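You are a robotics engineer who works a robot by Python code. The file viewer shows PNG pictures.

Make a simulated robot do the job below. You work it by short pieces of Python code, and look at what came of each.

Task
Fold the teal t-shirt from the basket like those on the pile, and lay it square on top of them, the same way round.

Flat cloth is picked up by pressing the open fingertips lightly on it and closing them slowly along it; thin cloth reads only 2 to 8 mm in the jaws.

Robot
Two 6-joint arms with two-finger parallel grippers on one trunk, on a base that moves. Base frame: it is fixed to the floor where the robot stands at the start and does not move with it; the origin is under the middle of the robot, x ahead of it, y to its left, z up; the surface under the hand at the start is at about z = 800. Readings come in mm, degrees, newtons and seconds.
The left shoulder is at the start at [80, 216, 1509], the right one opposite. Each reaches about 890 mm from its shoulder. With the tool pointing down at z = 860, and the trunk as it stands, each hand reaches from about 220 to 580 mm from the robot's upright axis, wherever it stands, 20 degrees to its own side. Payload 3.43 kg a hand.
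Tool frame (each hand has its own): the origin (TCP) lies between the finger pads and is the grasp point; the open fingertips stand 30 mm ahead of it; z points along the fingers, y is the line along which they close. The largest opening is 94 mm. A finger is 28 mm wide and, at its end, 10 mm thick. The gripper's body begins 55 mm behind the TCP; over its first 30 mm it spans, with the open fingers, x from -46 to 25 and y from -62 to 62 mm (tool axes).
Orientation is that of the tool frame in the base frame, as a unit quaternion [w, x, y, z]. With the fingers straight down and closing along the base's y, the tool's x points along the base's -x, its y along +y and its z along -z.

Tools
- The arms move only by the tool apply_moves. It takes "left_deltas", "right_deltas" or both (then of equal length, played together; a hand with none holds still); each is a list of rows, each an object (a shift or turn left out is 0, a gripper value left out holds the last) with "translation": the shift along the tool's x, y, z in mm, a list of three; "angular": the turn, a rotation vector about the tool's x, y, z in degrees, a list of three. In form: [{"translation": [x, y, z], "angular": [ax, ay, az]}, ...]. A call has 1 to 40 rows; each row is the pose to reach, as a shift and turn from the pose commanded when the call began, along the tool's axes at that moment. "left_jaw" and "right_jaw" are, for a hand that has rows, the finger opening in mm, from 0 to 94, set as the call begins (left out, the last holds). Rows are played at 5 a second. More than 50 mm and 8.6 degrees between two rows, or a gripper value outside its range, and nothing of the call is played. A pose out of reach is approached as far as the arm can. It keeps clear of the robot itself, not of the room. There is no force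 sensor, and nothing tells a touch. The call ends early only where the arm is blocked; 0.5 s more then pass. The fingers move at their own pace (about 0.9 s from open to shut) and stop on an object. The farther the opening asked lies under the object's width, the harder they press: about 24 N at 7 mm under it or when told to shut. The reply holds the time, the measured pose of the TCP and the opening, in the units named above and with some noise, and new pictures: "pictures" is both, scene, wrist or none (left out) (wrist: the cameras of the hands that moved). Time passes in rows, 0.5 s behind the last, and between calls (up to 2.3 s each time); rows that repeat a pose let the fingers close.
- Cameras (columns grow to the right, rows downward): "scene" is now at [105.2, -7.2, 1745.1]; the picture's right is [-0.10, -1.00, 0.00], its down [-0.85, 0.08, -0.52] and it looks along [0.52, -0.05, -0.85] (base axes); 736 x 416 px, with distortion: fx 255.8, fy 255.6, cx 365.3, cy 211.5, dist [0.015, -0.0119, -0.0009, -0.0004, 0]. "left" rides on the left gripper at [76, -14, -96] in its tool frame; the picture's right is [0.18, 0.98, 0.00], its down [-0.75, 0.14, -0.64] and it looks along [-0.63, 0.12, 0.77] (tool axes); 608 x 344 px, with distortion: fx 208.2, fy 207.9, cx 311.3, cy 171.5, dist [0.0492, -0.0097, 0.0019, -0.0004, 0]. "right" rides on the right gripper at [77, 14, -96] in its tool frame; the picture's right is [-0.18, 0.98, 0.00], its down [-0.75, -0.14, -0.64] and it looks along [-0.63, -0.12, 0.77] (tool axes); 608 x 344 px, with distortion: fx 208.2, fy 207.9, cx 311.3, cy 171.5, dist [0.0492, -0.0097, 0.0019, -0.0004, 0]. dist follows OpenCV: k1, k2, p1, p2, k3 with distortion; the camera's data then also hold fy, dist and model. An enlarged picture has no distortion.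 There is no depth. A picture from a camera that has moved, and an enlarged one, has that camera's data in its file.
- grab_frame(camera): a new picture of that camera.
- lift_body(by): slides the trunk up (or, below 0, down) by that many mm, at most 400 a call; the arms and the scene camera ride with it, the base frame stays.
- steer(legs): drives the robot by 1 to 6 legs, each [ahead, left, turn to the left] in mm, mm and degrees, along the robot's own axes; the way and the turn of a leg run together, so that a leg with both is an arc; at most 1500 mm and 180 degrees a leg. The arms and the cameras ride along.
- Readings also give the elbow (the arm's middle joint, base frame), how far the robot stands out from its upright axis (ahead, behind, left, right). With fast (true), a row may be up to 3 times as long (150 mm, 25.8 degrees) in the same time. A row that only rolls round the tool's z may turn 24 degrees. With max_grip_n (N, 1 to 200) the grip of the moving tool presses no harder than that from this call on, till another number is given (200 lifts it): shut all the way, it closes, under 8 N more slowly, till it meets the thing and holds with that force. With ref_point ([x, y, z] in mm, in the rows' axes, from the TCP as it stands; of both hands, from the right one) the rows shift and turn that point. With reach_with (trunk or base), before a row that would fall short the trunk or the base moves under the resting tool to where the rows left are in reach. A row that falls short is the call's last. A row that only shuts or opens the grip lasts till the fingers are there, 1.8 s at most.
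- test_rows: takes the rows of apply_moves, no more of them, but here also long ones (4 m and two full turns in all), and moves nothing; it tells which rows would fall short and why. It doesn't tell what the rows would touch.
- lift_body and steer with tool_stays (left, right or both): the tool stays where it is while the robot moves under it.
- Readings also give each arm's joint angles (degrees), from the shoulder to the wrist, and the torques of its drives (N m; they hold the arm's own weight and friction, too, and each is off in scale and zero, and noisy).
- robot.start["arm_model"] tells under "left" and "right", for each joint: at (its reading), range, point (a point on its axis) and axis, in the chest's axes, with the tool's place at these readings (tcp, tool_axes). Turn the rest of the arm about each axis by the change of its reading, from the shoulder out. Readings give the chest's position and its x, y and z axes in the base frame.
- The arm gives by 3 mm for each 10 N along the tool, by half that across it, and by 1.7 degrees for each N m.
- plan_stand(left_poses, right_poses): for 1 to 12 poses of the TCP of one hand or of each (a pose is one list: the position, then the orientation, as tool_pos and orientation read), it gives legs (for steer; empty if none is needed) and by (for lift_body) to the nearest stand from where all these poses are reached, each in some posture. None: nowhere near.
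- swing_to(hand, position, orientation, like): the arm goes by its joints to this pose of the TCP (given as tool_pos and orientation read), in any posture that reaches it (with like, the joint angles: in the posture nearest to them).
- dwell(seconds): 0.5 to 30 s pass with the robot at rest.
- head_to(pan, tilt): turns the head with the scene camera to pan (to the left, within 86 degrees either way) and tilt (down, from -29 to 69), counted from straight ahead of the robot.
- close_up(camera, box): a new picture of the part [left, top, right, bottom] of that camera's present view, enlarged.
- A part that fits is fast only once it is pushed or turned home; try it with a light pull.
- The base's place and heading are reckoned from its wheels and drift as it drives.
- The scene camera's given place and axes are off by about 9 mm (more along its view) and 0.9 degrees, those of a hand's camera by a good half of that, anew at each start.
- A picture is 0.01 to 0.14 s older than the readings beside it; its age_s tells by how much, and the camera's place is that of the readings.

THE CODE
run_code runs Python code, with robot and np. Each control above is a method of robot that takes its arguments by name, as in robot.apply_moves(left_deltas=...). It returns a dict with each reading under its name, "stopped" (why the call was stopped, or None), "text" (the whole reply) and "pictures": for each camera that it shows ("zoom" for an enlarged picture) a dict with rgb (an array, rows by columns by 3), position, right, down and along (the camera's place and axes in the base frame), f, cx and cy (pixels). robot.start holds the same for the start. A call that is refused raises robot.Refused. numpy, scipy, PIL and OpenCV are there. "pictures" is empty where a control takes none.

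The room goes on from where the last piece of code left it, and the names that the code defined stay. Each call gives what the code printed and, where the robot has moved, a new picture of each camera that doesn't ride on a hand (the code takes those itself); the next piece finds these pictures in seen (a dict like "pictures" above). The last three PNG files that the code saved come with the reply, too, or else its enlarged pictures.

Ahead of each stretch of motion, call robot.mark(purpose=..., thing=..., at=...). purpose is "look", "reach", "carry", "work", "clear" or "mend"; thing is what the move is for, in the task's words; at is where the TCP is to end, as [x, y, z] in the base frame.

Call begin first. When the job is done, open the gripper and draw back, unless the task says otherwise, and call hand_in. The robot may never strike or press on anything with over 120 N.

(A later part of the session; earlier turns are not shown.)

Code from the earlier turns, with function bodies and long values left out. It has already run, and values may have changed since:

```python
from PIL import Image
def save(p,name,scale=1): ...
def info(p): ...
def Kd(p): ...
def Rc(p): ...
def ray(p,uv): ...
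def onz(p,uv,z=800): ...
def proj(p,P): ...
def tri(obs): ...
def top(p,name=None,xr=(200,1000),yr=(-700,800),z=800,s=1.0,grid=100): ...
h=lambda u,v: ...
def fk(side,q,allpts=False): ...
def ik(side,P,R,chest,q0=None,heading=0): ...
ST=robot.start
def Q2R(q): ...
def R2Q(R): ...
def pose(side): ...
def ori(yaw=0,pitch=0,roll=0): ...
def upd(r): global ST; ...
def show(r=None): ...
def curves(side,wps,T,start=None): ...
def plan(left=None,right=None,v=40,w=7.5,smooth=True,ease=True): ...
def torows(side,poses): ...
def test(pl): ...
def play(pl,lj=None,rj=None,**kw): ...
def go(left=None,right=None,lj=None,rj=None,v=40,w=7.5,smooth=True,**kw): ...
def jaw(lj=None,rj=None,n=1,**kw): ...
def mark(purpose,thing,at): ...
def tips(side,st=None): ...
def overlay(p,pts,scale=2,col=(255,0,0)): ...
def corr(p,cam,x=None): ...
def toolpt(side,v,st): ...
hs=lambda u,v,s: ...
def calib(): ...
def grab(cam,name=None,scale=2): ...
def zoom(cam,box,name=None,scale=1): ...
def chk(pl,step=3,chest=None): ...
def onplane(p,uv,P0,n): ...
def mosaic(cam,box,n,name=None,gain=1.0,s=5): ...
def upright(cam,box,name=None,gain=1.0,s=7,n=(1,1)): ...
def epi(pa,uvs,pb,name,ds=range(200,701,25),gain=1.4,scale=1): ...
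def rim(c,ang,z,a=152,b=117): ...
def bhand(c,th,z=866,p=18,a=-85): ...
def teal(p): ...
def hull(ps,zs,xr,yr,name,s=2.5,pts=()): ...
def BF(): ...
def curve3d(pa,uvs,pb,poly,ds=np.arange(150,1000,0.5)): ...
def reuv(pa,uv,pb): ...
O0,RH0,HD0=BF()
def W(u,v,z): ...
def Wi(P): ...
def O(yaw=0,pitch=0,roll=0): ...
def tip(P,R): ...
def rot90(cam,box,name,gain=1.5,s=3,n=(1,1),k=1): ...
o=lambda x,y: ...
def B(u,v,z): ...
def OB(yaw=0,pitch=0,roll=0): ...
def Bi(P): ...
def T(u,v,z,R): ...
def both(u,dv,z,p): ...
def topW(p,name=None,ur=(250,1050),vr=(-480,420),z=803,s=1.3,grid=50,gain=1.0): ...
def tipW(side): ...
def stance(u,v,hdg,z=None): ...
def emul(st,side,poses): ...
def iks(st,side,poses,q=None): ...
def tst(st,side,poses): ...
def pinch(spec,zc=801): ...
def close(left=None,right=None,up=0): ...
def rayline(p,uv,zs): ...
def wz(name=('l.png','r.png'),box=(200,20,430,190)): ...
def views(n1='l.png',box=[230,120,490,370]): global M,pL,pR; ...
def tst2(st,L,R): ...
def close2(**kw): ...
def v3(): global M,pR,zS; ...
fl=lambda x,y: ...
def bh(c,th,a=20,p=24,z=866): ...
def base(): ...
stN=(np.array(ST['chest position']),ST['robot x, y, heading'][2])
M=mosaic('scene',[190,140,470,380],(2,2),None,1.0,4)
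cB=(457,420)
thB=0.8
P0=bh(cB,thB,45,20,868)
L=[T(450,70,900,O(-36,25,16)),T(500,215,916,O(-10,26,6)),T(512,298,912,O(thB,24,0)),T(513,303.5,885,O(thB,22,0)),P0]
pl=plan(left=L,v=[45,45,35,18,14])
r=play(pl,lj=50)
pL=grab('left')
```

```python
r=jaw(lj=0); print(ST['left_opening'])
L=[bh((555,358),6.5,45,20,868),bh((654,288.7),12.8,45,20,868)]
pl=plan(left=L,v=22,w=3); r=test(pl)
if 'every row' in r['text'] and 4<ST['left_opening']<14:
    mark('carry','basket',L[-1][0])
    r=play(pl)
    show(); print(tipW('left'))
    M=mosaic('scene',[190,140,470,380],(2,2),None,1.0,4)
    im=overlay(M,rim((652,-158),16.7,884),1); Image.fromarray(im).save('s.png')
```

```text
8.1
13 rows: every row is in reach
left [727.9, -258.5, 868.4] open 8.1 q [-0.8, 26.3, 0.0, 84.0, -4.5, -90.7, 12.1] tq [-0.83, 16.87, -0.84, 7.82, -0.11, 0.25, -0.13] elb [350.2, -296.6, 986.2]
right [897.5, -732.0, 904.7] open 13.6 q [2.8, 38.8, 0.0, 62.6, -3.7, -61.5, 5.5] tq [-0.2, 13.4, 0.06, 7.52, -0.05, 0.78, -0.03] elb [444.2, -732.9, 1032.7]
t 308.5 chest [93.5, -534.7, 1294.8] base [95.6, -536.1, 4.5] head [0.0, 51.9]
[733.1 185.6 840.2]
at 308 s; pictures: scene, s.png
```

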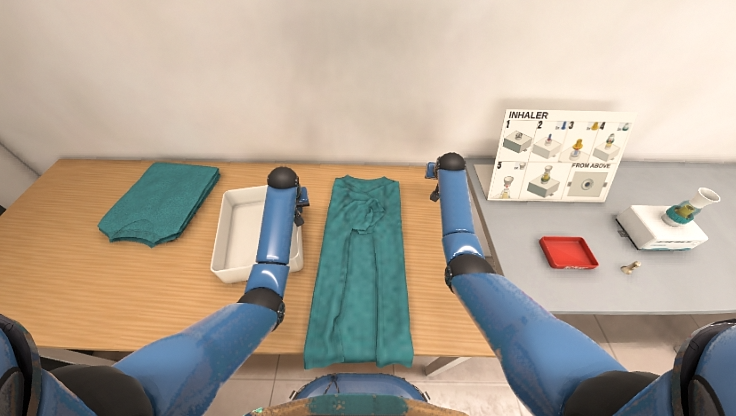

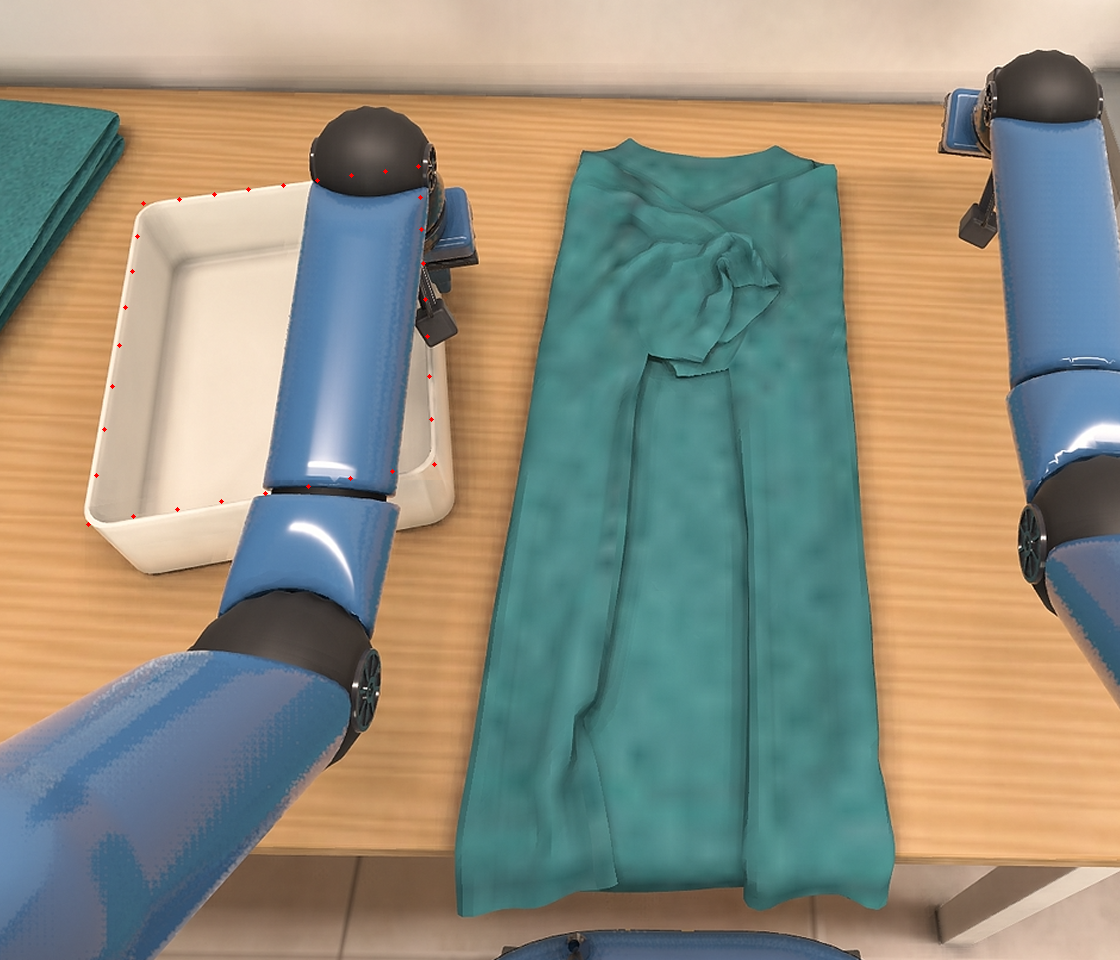

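```python
st1=stance(73.3,-50.7,.6,1225); st2=stance(-200,-46,0,1225)
def Rl(y,p,r=0): return O(-y,p,r)
def Rr(y,p,r=0): return O(y,p,-r)
A=[(895,885,14,39),(918,812,14,39),(880,862,14,40),(780,955,12,46),(680,1050,10,54),(605,1100,8,60)]
Bp=[(605,1100,8,60),(500,1030,8,64),(380,915,8,70),(300,845,8,74),(278,828,8,75)]
for st,Q in((st1,A),(st2,Bp)):
    L=[T(u,72,z,Rl(y,p)) for u,z,y,p in Q]; R_=[T(u-6,-175,z,Rr(y,p)) for u,z,y,p in Q]
    print(tst2(st,L,R_)); iks(st,'left',L)
# flat grip
for ro in(90,-90):
    L=[T(u,75,z,O(-y,p,ro)) for u,z,y,p in[(240,812,0,88),(297,806,0,88)]]; R_=[T(u,-160,z,O(y,p,-ro)) for u,z,y,p in[(240,812,0,88),(297,806,0,88)]]
    print(ro,'left x_tool',(L[0][1][:,0]@RH0).round(2),tst2(st2,L,R_)); iks(st2,'left',L); iks(st2,'right',R_)
```

```text
left hand would fall short: row 6 (row 6: joint 3 at its end (1 is at the shoulder); short by 5.0 mm and 0.0 degrees; the last pose is in reach with the trunk moved by 50.0 mm; with reach_with the robot looks for a place from which the rows are in reach)
right hand would fall short: row 6 (row 6: joint 3 at its end (1 is at the shoulder); short by 19.0 mm and 1.0 degrees; the last pose is in reach
left [895.  72. 885.] [ -6.1  47.    0.   61.    5.7 -69.4  -8.6] 0.0 elbow [ 439.  138. 1005.]
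left [918.  72. 812.] [ -5.9  52.2   0.   37.7   7.  -51.4 -11.1] 0.0 elbow [ 458.  138. 1032.]
left [880.  72. 862.] [ -6.2  42.3   0.   65.1   5.8 -67.8  -8.6] 0.0 elbow [420. 139. 982.]
left [780.  72. 955.] [ -7.8  29.5   0.  103.6   3.5 -87.3  -3.5] 0.0 elbow [359. 139. 928.]
left [ 680.   72. 1050.] [-1.070e+01  2.490e+01  0.000e+00  1.314e+02 -1.000e-01 -1.024e+02
  0.000e+00] 0.0 elbow [334. 133. 912.]
left [ 605.   72. 1100.] [ -15.2   24.5    0.   147.    -6.3 -112.3    1. ] 5.6 elbow [329. 119. 911.]
every row is in reach
left [ 605.   72. 1100.] [ -7.5  46.9   0.   91.5   0.4 -78.4  -0.3] 0.0 elbow [ 167.  131. 1005.]
left [ 500.   72. 1030.] [ -9.4  24.9   0.  115.5  -1.3 -76.4   0.9] 0.0 elbow [ 63. 140. 912.]
left [380.  72. 915.] [-13.4  -5.9   0.  127.4  -6.4 -51.8   5.8] 0.0 elbow [-121.  170.  861.]
left [300.  72. 845.] [-18.6 -23.5   0.  125.8 -20.6 -30.2  20.9] 0.0 elbow [-226.  205.  878.]
left [278.  72. 828.] [-20.8 -27.4   0.  124.5 -29.9 -25.5  30.8] 0.0 elbow [-246.  218.  886.]
90 left x_tool [-0. -1. -0.] left hand would fall short: row 1, 2 (row 1: joint 6 at its end (1 is at the shoulder); short by 15.0 mm and 6.0 degrees; another posture of the arm reaches the last pose; with reach_with the robot looks for a place from which the rows are in reach)
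right hand would fall short: row 1, 2 (row 1: joint 6 at its end (1 is at the shoulder); short by 27.0 mm and 7.0 degrees; another posture of the arm 
left [240.  75. 812.] [-37.1 -30.8   0.  113.9  84.2  37.3   8.7] 0.0 elbow [-243.  263.  895.]
left [297.  75. 806.] [-27.4 -23.1   0.  108.3  85.2  27.5   6.4] 0.0 elbow [-217.  220.  877.]
right [ 240. -160.  812.] [-39.  -30.1   0.  113.6  85.1  39.2   7.9] 0.0 elbow [-237. -356.  893.]
right [ 297. -160.  806.] [-29.1 -22.5   0.  108.   85.9  29.2   5.8] 0.0 elbow [-212. -313.  876.]
-90 left x_tool [-0.  1. -0.] every row is in reach
left [240.  75. 812.] [-37.1 -30.8   0.  113.9 -95.7 -37.3   8.7] 0.0 elbow [-243.  263.  895.]
left [297.  75. 806.] [-27.5 -23.1   0.  108.3 -94.7 -27.5   6.3] 0.0 elbow [-216.  220.  877.]
right [ 240. -160.  812.] [-39.  -30.1   0.  113.6 -94.9 -39.2   7.9] 0.0 elbow [-237. -356.  893.]
right [ 297. -160.  806.] [-29.1 -22.6   0.  108.  -94.  -29.2   5.8] 0.0 elbow [-212. -313.  876.]
at 308 s; pictures: scene
```

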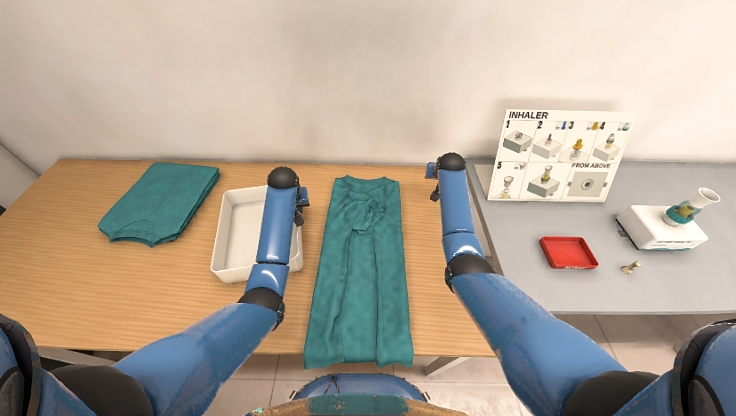

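```python
P,R=pose('left')
HL=T(893,76,945,Rl(14,39)); HR=T(887,-178,945,Rr(14,39))
Pr,Rr0=pose('right')
mark('clear','basket',P+[0,0,70])
r=play({'left':[(P,R),(P,R),(P+[0,0,8],R),(P+[0,0,30],R),(P+[0,0,56],R),(P+[2,-2,76],R)]},lj=44)
pl=plan(left=[T(800,140,936,O(0,29,0)),HL],right=[T(883,-245,920,O(4,39,0)),HR],v=42); r=test(pl)
if 'every row' in r['text']:
    mark('reach','teal t-shirt: shoulder corners',HL[0]-[0,0,70])
    r=play(pl,lj=46,rj=46)
    r=upd(robot.lift_body(by=-70))
    show(); print(tipW('left'),tipW('right'))
    zL=mosaic('left',[200,20,420,170],(1,1),None,1.1,5); topW(zL,'t1.png',(840,980),(0,140),810,5,10)
    zR=mosaic('right',[200,20,420,170],(1,1),None,1.1,5); topW(zR,'t2.png',(840,980),(-240,-100),810,5,10)
    pL=grab('left'); pR=grab('right')
    Image.fromarray(np.vstack([pL['rgb'][::-1,::-1],pR['rgb'][::-1,::-1]])).resize((1216,1376),Image.BICUBIC).save('l.png')
```

```text
6 rows: every row is in reach
left [888.4, -352.7, 895.4] open 46.2 q [-6.1, 46.8, 0.0, 59.2, 6.1, -67.5, -8.5] tq [-0.4, 20.81, -0.88, 7.46, 0.19, 0.82, -0.14] elb [445.9, -318.1, 1002.9]
right [898.2, -613.9, 899.3] open 45.5 q [-4.2, 44.1, 0.0, 64.8, 5.9, -70.4, -9.0] tq [-0.2, 13.45, -0.23, 7.29, 0.15, 0.82, -0.05] elb [464.4, -698.7, 988.8]
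t 314.4 chest [94.8, -532.5, 1225.0] base [95.7, -536.1, 4.5] head [0.0, 51.9]
[895.   73.6 872. ] [ 887.1 -178.5  876. ]
at 314 s; pictures: scene, t1.png, t2.png, l.png
```

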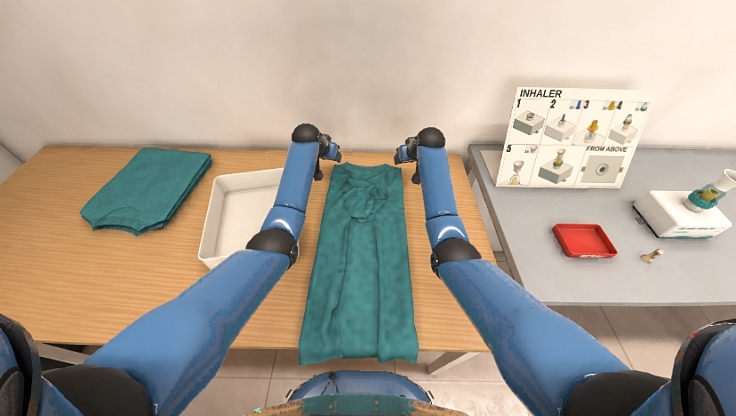

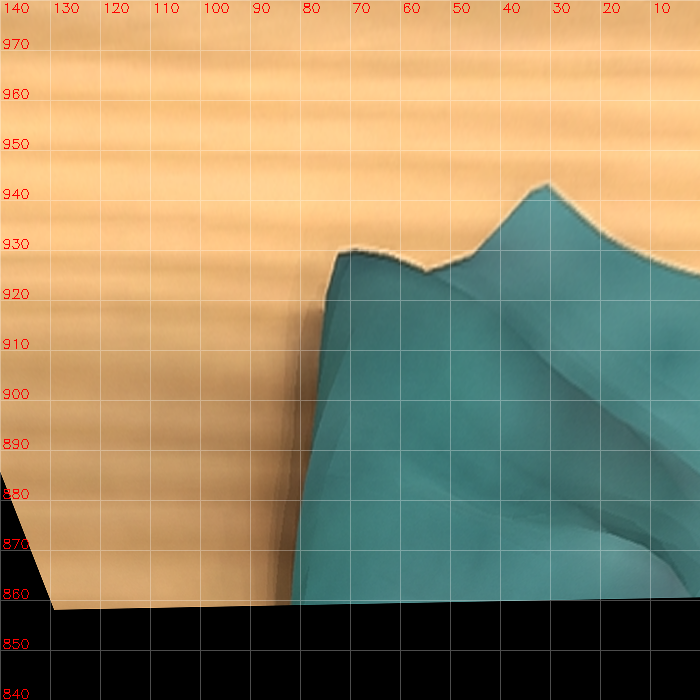

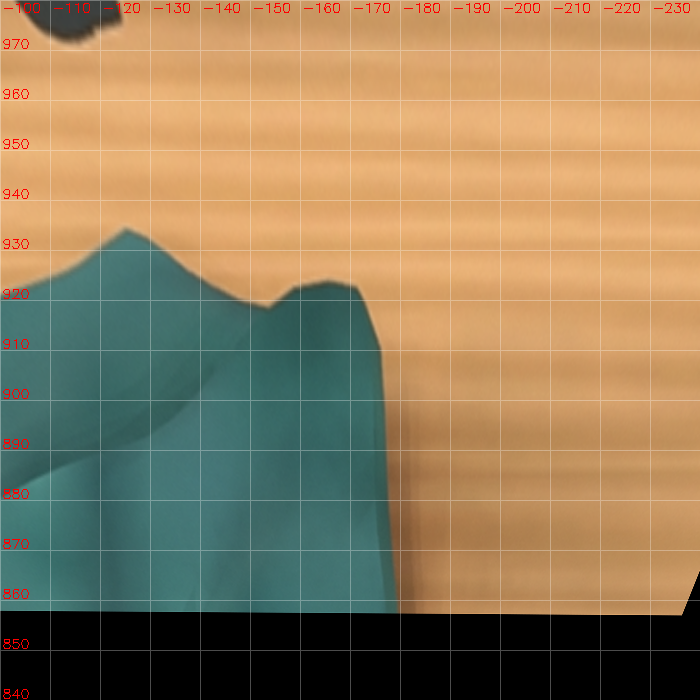

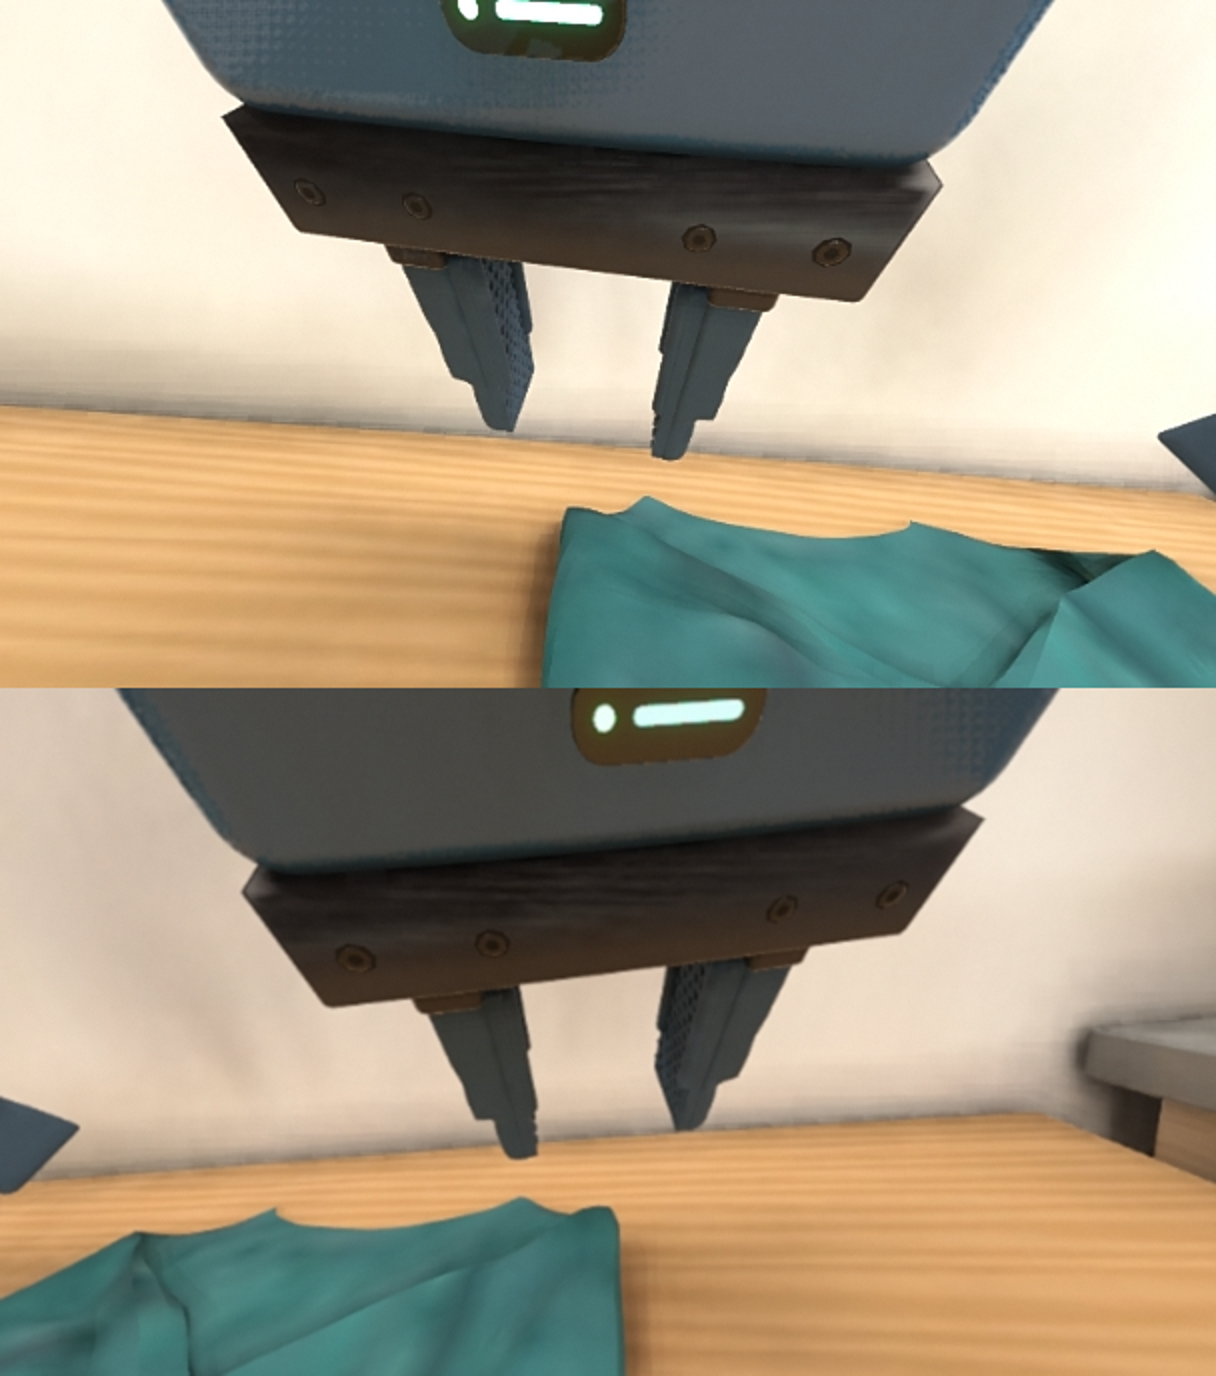

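```python
f2=lambda x,y:(607-(x-.5)/2,343-(y-.5)/2)
for nm,a,b in [('sleeve top',(1062,598),(137,544)),('L neck',(646,497),(276,521)),('R neck',(911,521),(522,509)),('R corner',(1155,551),(606,519))]:
    X,e=tri([(pL,f2(*a)),(pR,f2(*b))]); print(nm,Wi(X).round(1),e)
for z in (812,816,820): print(z,'Lcorner',Wi(onz(pL,f2(568,508),z)[0]).round(1),'Rcorner',Wi(onz(pR,f2(610,520),z)[0]).round(1))
zz=zoom('left',[10,0,150,80]); Image.fromarray(zz['rgb'][::-1,::-1]).resize((1216,694)).save('z1.png')
zz=zoom('right',[440,0,608,100]); Image.fromarray(zz['rgb'][::-1,::-1]).resize((1216,724)).save('z2.png')
```

```text
sleeve top [842.3 -45.1 857.9] [5.7, 5.7]
L neck [953.8  27.7 800.2] [1.7, 1.7]
R neck [ 948.8 -121.2  801.2] [1.1, 1.1]
R corner [ 894.9 -173.8  829.7] [1.0, 1.0]
812 Lcorner [925.   72.2 812. ] Rcorner [ 918.2 -172.2  812. ]
816 Lcorner [918.9  72.9 816. ] Rcorner [ 912.4 -172.9  816. ]
820 Lcorner [912.9  73.7 820. ] Rcorner [ 906.6 -173.7  820. ]
at 314 s; pictures: z1.png, z2.png
```

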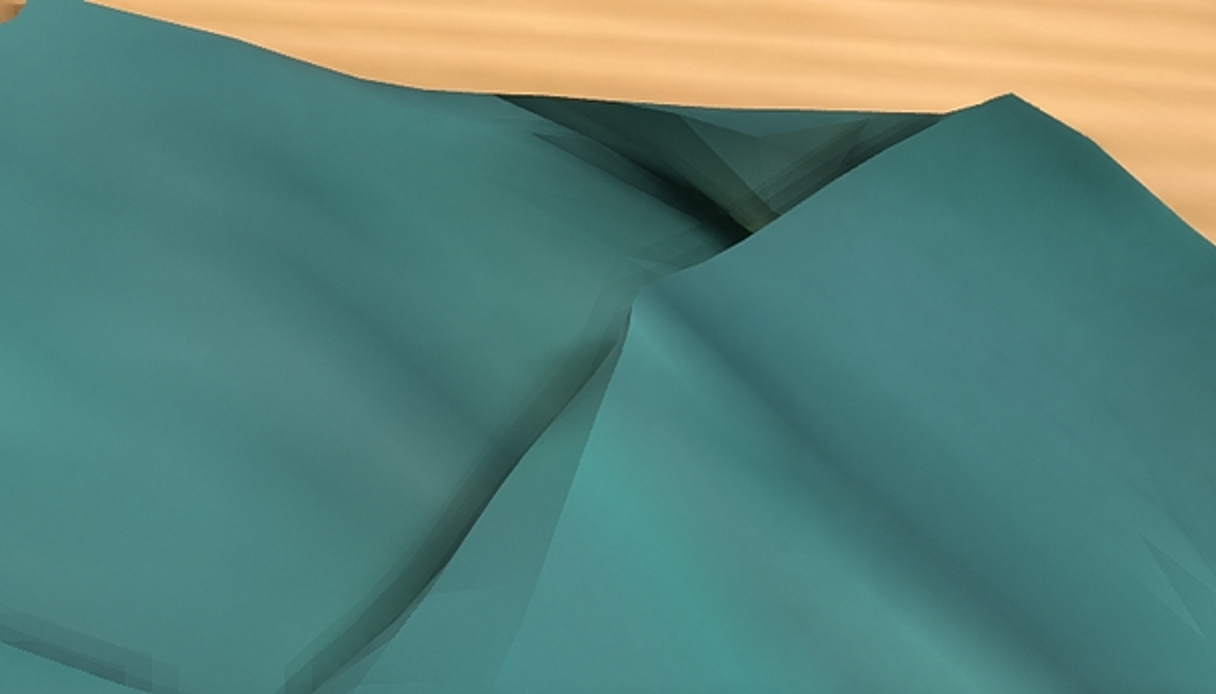

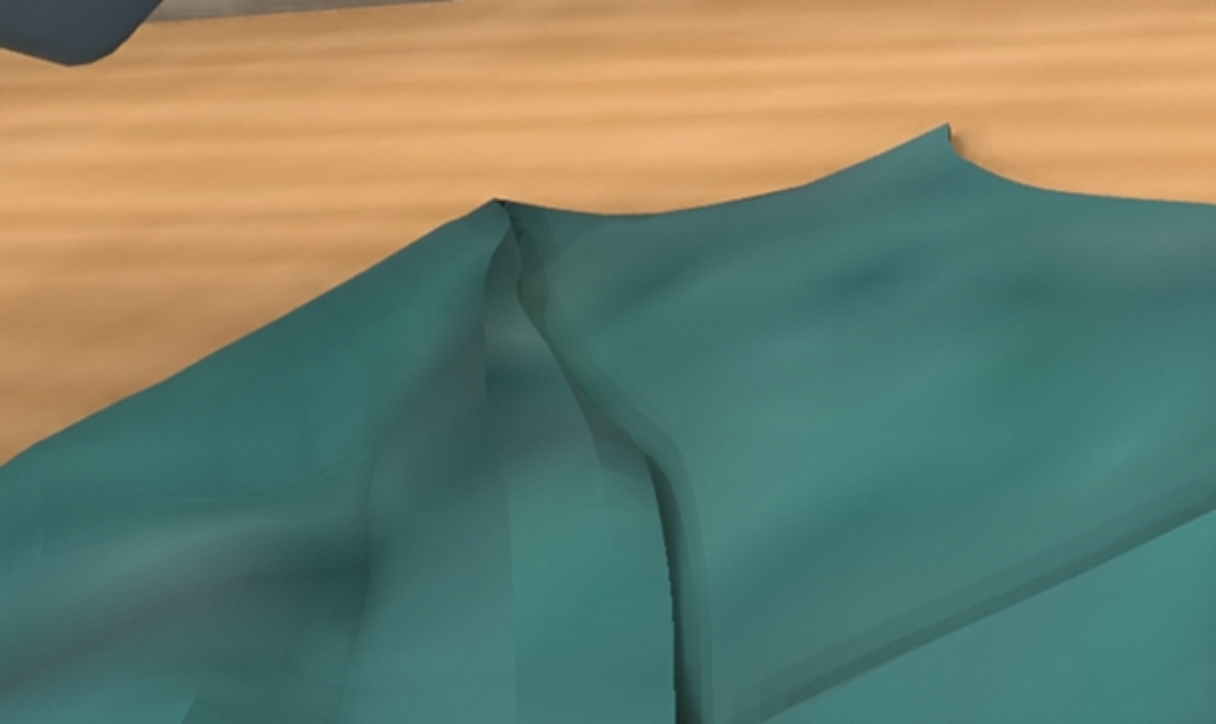

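```python
RA=Rl(14,39,4); RB=Rr(14,39,4)
L=[T(917,74,835,RA),T(920,74,811.5,RA)]; R_=[T(904,-174,835,RB),T(907,-174,811.5,RB)]
pl=plan(left=L,right=R_,v=[25,11]); r=test(pl)
if 'every row' in r['text']:
    r=play(pl)
    show(); print(tipW('left'),tipW('right'))
    wz(box=(220,50,420,180))
```

```text
5 rows: every row is in reach
left [913.2, -349.4, 834.9] open 46.4 q [-6.0, 53.1, 0.0, 35.8, 6.9, -50.3, -7.1] tq [-0.09, 20.85, -1.04, 6.67, 0.05, 0.46, -0.11] elb [467.8, -319.1, 1037.3]
right [916.0, -607.7, 835.5] open 45.5 q [-4.3, 47.4, 0.0, 47.0, 7.3, -55.9, -7.2] tq [-0.57, 13.26, 0.28, 6.49, 0.06, 0.57, -0.06] elb [478.4, -697.6, 1006.4]
t 315.9 chest [94.0, -534.2, 1223.5] base [95.6, -536.1, 4.5] head [0.0, 51.9]
[920.1  75.4 811.6] [ 905.3 -173.3  812.3]
at 316 s; pictures: scene, l.png, r.png
```

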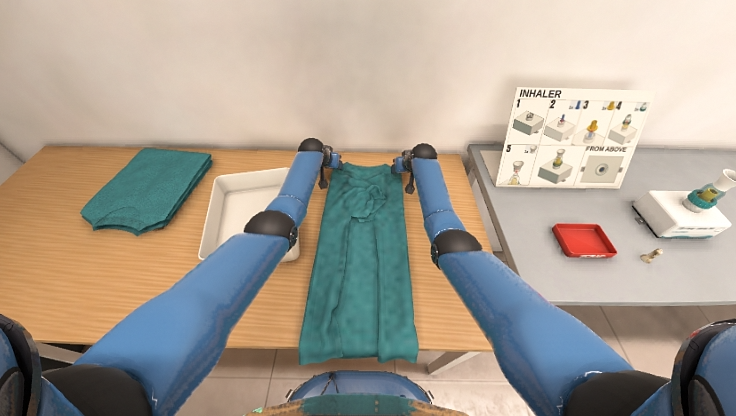

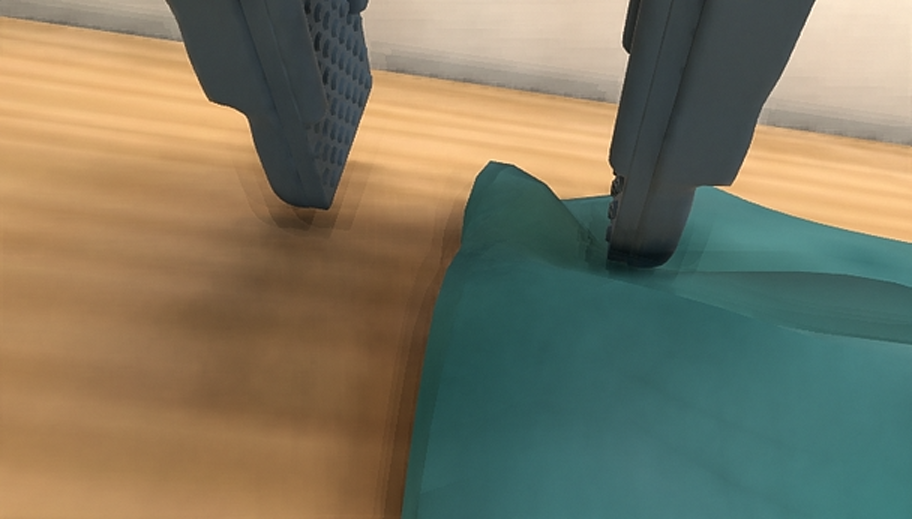

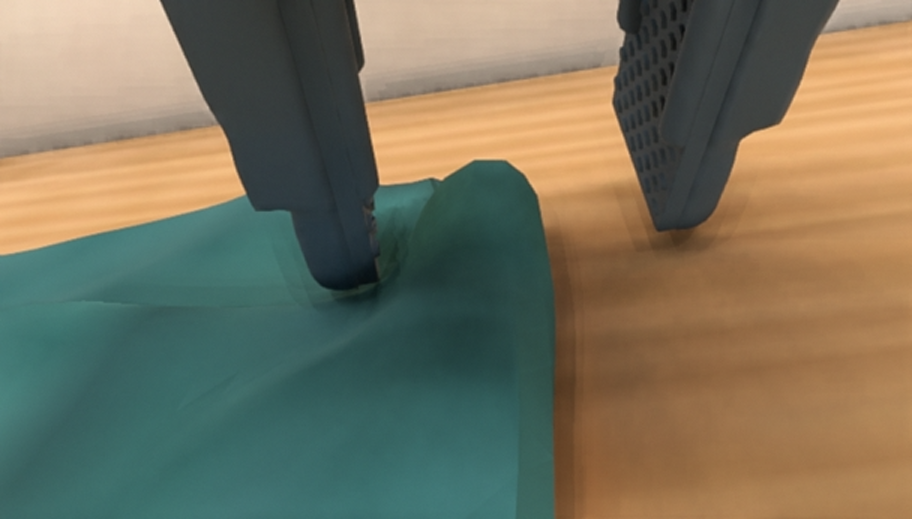

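```python
r=close2(left=(-14,-2),right=(14,-2.5))
show(); print(tipW('left'),tipW('right'))
wz(box=(220,50,420,180))
```

```text
left [911.1, -363.9, 835.2] open 3.4 q [-7.3, 52.7, 0.0, 36.6, 5.6, -50.4, -5.3] tq [-1.19, 18.96, -0.89, 5.39, 0.14, 0.02, -0.1] elb [469.4, -330.8, 1034.7]
right [914.6, -594.8, 836.3] open 4.1 q [-5.5, 47.2, 0.0, 47.4, 6.1, -56.0, -5.6] tq [-0.97, 12.1, -0.04, 5.67, 0.05, 0.25, 0.05] elb [474.9, -690.0, 1005.3]
t 317.0 chest [92.8, -532.2, 1223.1] base [95.6, -536.1, 4.5] head [0.0, 51.9]
[917.1  61.2 811.9] [ 904.8 -160.3  813. ]
at 317 s; pictures: scene, l.png, r.png
```

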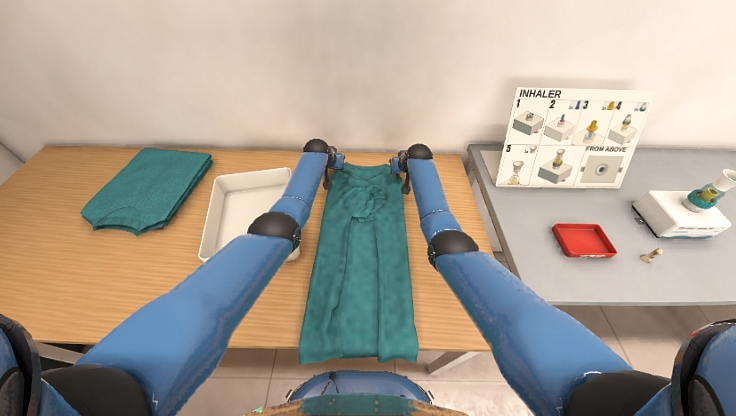

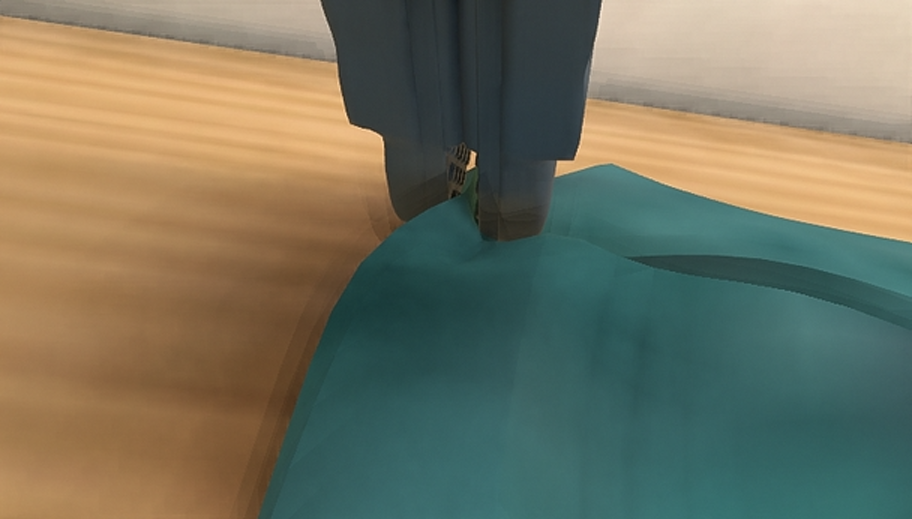

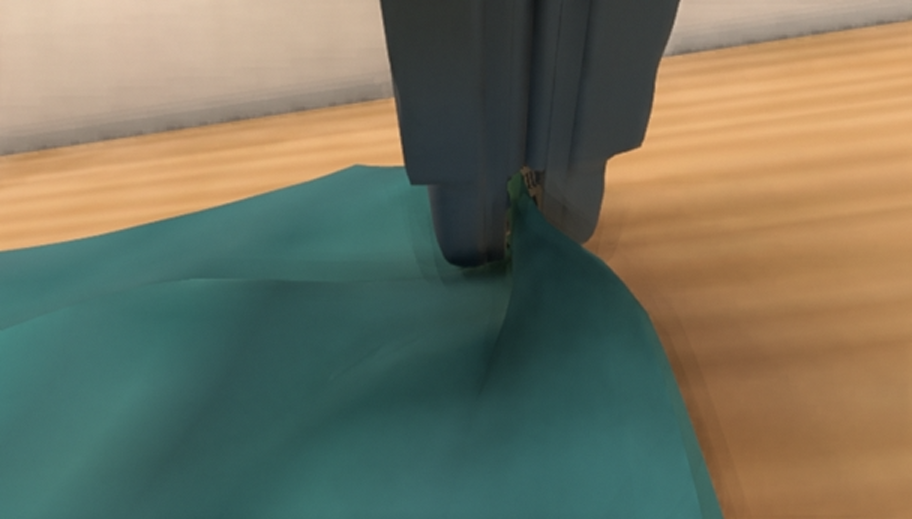

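```python
Q=[(906,828,0,14,39,4),(872,865,1,13,41,3),(780,956,4,11,47,2),(688,1046,6,9,54,0)]
L=[T(u,62+dv+2,z,Rl(y,p,r)) for u,z,dv,y,p,r in Q]; R_=[T(u-12+(917-u)*24/640,-161+dv-2,z,Rr(y,p,r)) for u,z,dv,y,p,r in Q]
pl=plan(left=L,right=R_,v=[16,26,34,34]); r=test(pl)
if 'every row' in r['text']:
    mark('work','teal t-shirt: fold in half',L[-1][0])
    r=play(pl)
    show(); print(tipW('left'),tipW('right'))
    pL=grab('left'); pR=grab('right')
    Image.fromarray(np.vstack([pL['rgb'][::-1,::-1],pR['rgb'][::-1,::-1]])).resize((1216,1376),Image.BICUBIC).save('l.png')
    M=mosaic('scene',[270,110,460,380],(1,2),'s.png',1.1,4)
```

```text
12 rows: every row is in reach
left [677.2, -371.9, 1061.4] open 3.4 q [-11.4, 25.1, 0.0, 129.4, -0.9, -100.7, 1.0] tq [-0.11, 14.02, -0.86, 4.83, 0.0, 1.08, -0.14] elb [345.3, -332.5, 912.1]
right [688.1, -604.2, 1059.2] open 4.1 q [-12.0, 24.2, 0.0, 130.7, -2.9, -101.1, 1.6] tq [0.3, 8.75, 0.04, 4.58, -0.02, 0.99, -0.09] elb [364.7, -687.0, 907.6]
t 320.1 chest [95.3, -532.8, 1224.4] base [95.6, -536.1, 4.5] head [0.0, 51.9]
[ 688.6   69.5 1043.6] [ 683.7 -155.2 1041.5]
at 321 s; pictures: scene, l.png, s.png
```

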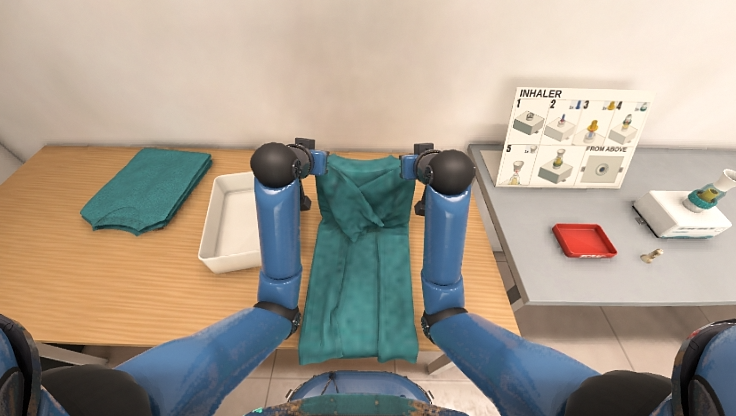

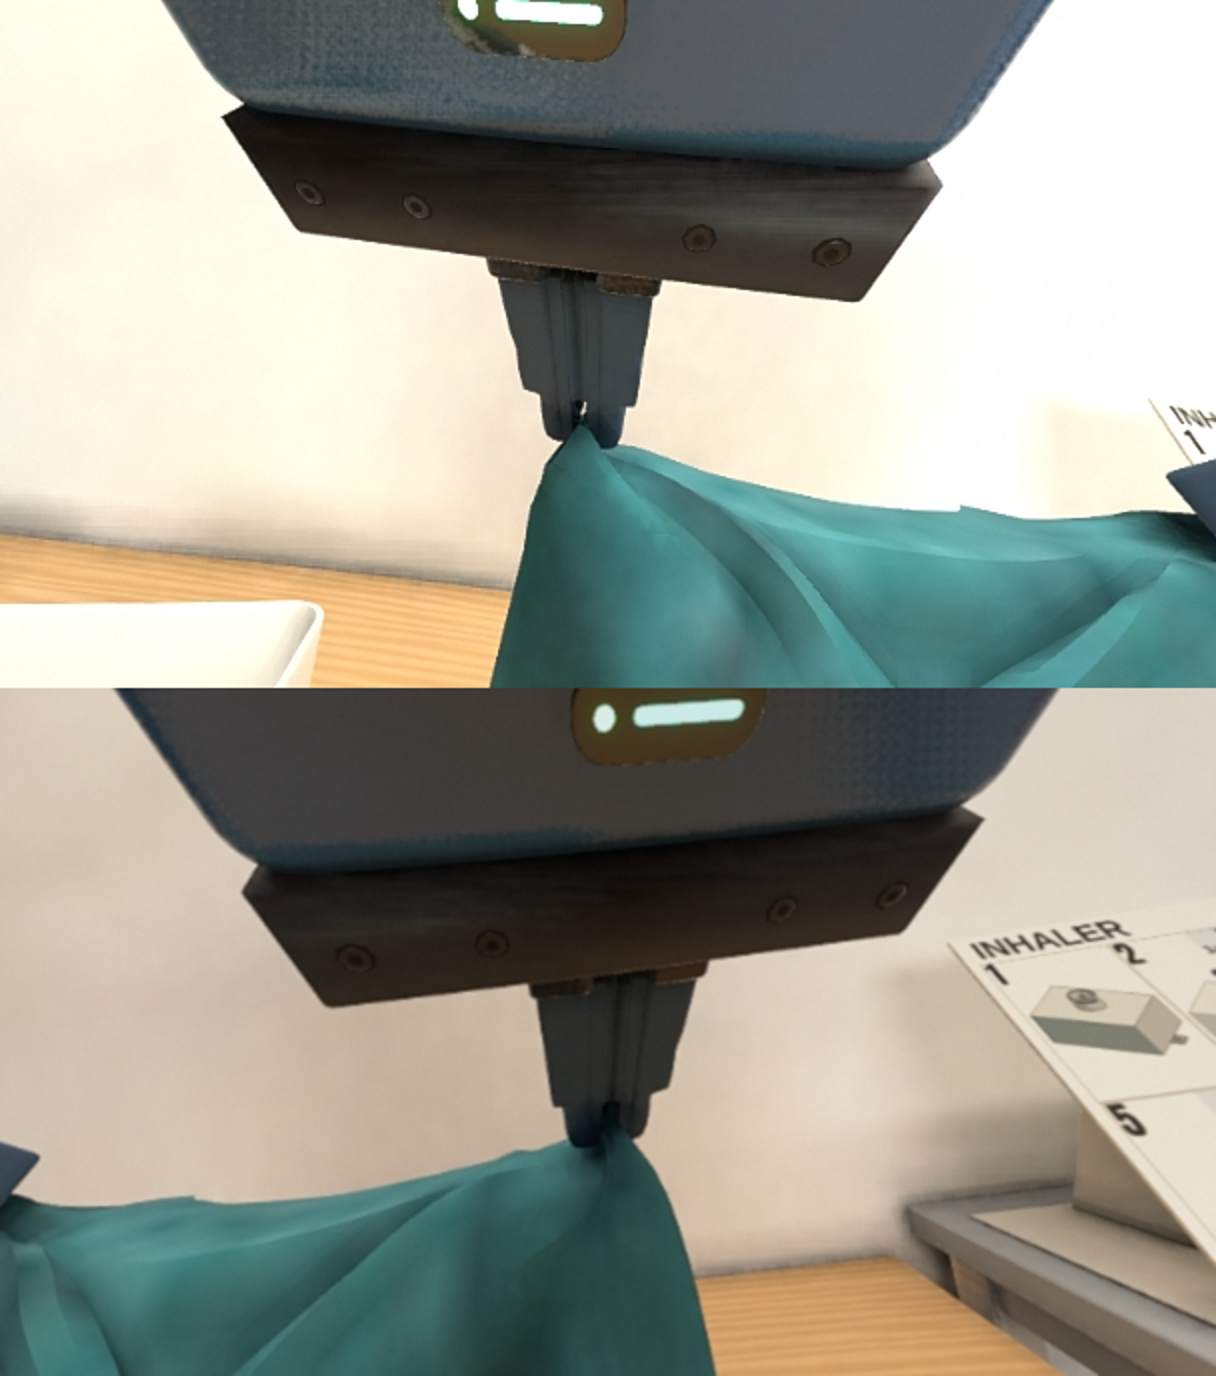

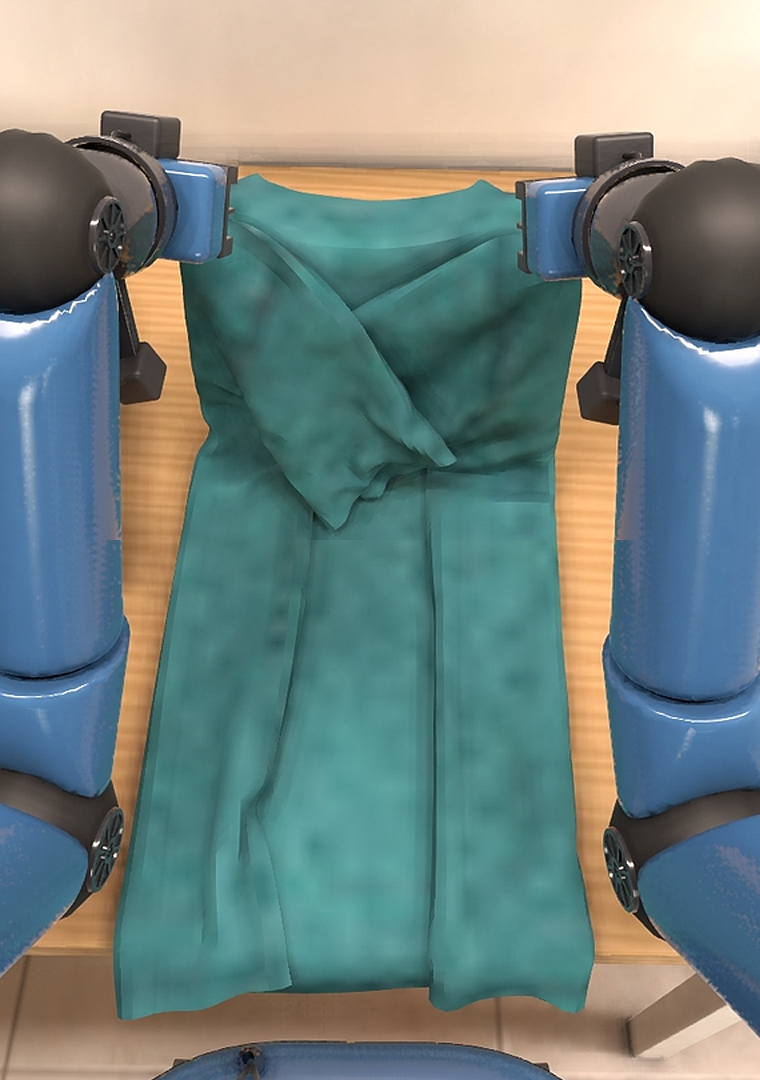

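```python
mark('work','teal t-shirt: fold in half',T(276,71,830,Rl(8,75))[0])
r=upd(robot.steer(legs=[[-270,8,0]],tool_stays='both')); print(r['stopped'],r['text'][:300])
show(); print(base(),tipW('left'),tipW('right'))
M=mosaic('scene',[290,70,440,290],(1,2),'s.png',1.1,5); topW(M,'t1.png',(220,720),(-260,200),804,2,20)
```

```text
None time_s: 327.0
left_tool_pos: [675.1, -367.4, 1061.0]
left_orientation: [0.452, 0.039, 0.891, -0.023]
left_opening: 3.4
left_joint angles: [-7.2, 58.3, 0.0, 59.8, 2.8, -64.4, -2.5]
left_joint torques: [0.08, 23.49, -0.87, 7.71, 0.05, 0.92, -0.12]
left_elbow: [214.1, -338.3, 1064.3]
right_tool_pos: [6
left [675.1, -367.4, 1061.0] open 3.4 q [-7.2, 58.3, 0.0, 59.8, 2.8, -64.4, -2.5] tq [0.08, 23.49, -0.87, 7.71, 0.05, 0.92, -0.12] elb [214.1, -338.3, 1064.3]
right [688.3, -599.8, 1059.8] open 4.1 q [-6.1, 56.4, 0.0, 63.5, 2.1, -66.1, -2.2] tq [-0.18, 15.23, 0.03, 7.61, -0.1, 0.92, 0.0] elb [235.6, -692.7, 1056.2]
t 327.0 chest [-176.3, -545.5, 1223.7] base [-172.9, -546.5, 4.8] head [0.0, 51.9]
(array([-195.3,  -42.8]), 0.9) [ 686.8   74.3 1043.3] [ 684.2 -150.6 1042.1]
at 327 s; pictures: scene, s.png, t1.png
```

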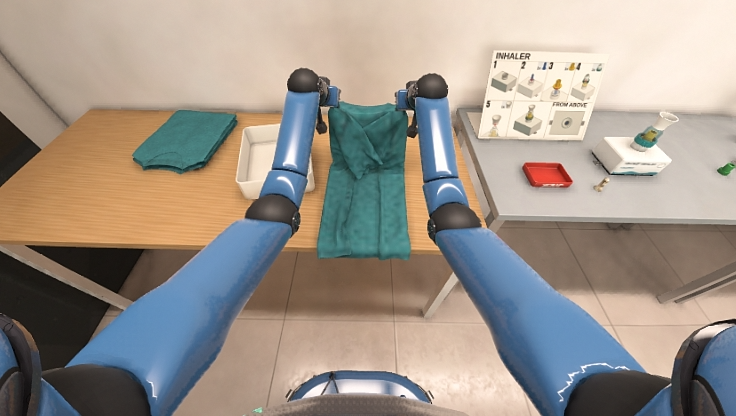

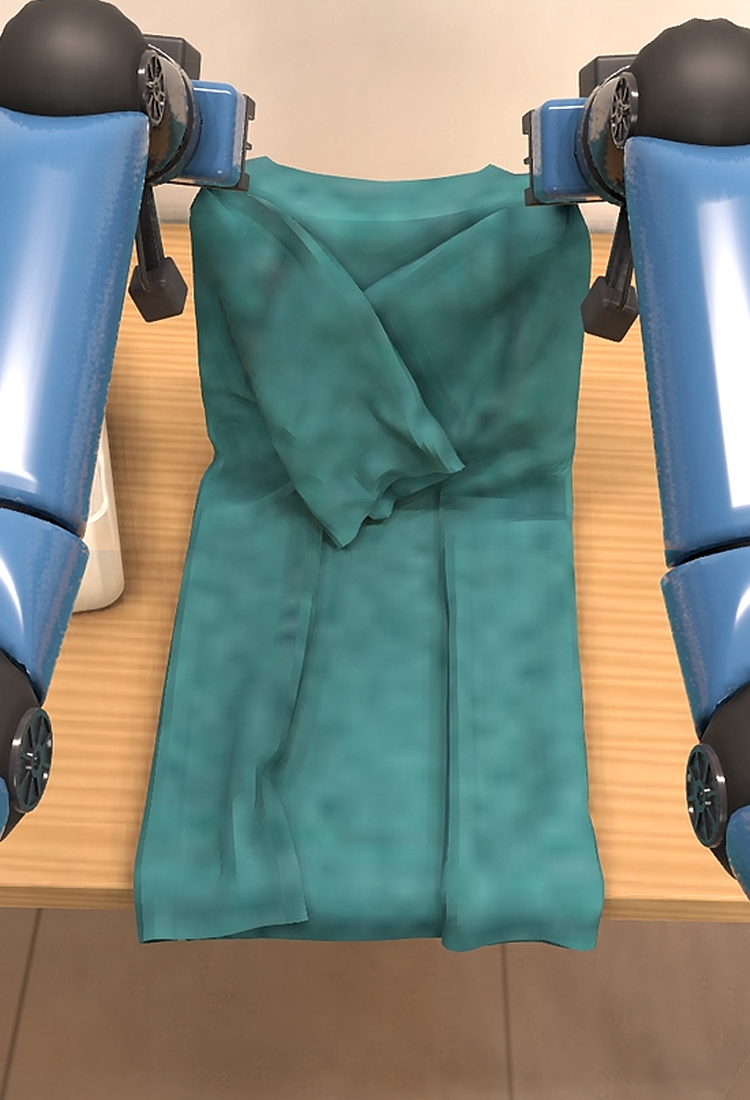

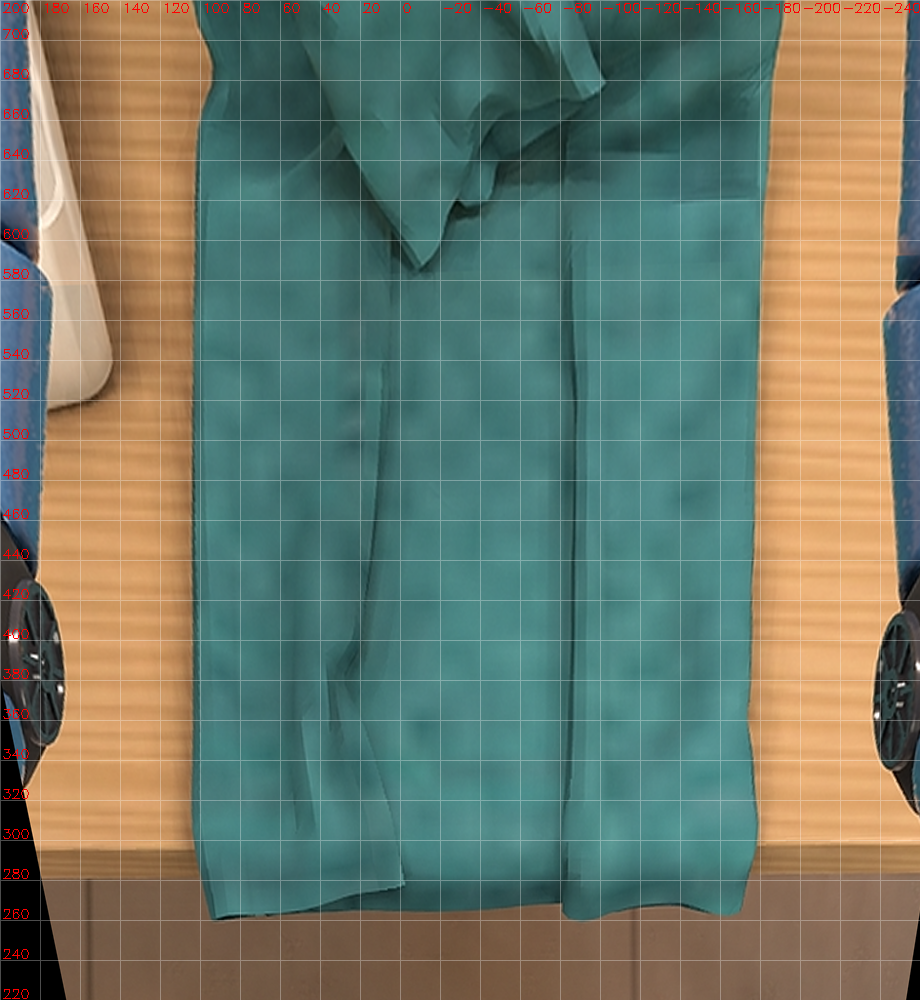

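```python
Q=[(640,1090,9,57),(595,1116,8,60),(549,1098,8,62),(469,1022,8,67),(389,944,8,72),(324,880,8,76),(296,850,8,78)]
L=[T(u-(688-u)*5/400,76,z,Rl(y,p)) for u,z,y,p in Q]; R_=[T(u-3+(688-u)*10/400,-150.5,z,Rr(y,p)) for u,z,y,p in Q]
pl=plan(left=L,right=R_,v=[32,32,32,34,34,30,20]); r=test(pl)
if 'every row' in r['text']:
    mark('work','teal t-shirt: fold in half',L[-1][0])
    r=play(pl)
    show(); print(tipW('left'),tipW('right'))
    pL=grab('left'); pR=grab('right')
    Image.fromarray(np.vstack([pL['rgb'][::-1,::-1],pR['rgb'][::-1,::-1]])).resize((1216,1376),Image.BICUBIC).save('l.png')
    M=mosaic('scene',[290,140,440,300],(1,1),'s.png',1.1,6); topW(M,'t1.png',(220,660),(-260,200),815,2,20)
```

```text
19 rows: every row is in reach
left [275.0, -391.8, 857.8] open 3.3 q [-20.5, -25.6, 0.0, 125.7, -27.2, -25.0, 27.3] tq [-0.27, 1.73, -0.87, 8.42, -0.12, 0.86, -0.15] elb [-229.2, -292.0, 880.2]
right [303.8, -626.1, 853.3] open 4.0 q [-20.3, -24.2, 0.0, 124.3, -30.6, -25.8, 30.9] tq [0.06, 0.57, 0.09, 7.75, -0.2, 1.02, -0.04] elb [-184.8, -800.5, 878.4]
t 331.7 chest [-176.5, -545.5, 1223.8] base [-172.8, -546.5, 4.8] head [0.0, 51.9]
[291.1  76.8 851.4] [ 304.  -150.5  847. ]
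at 332 s; pictures: scene, l.png, s.png, t1.png
```

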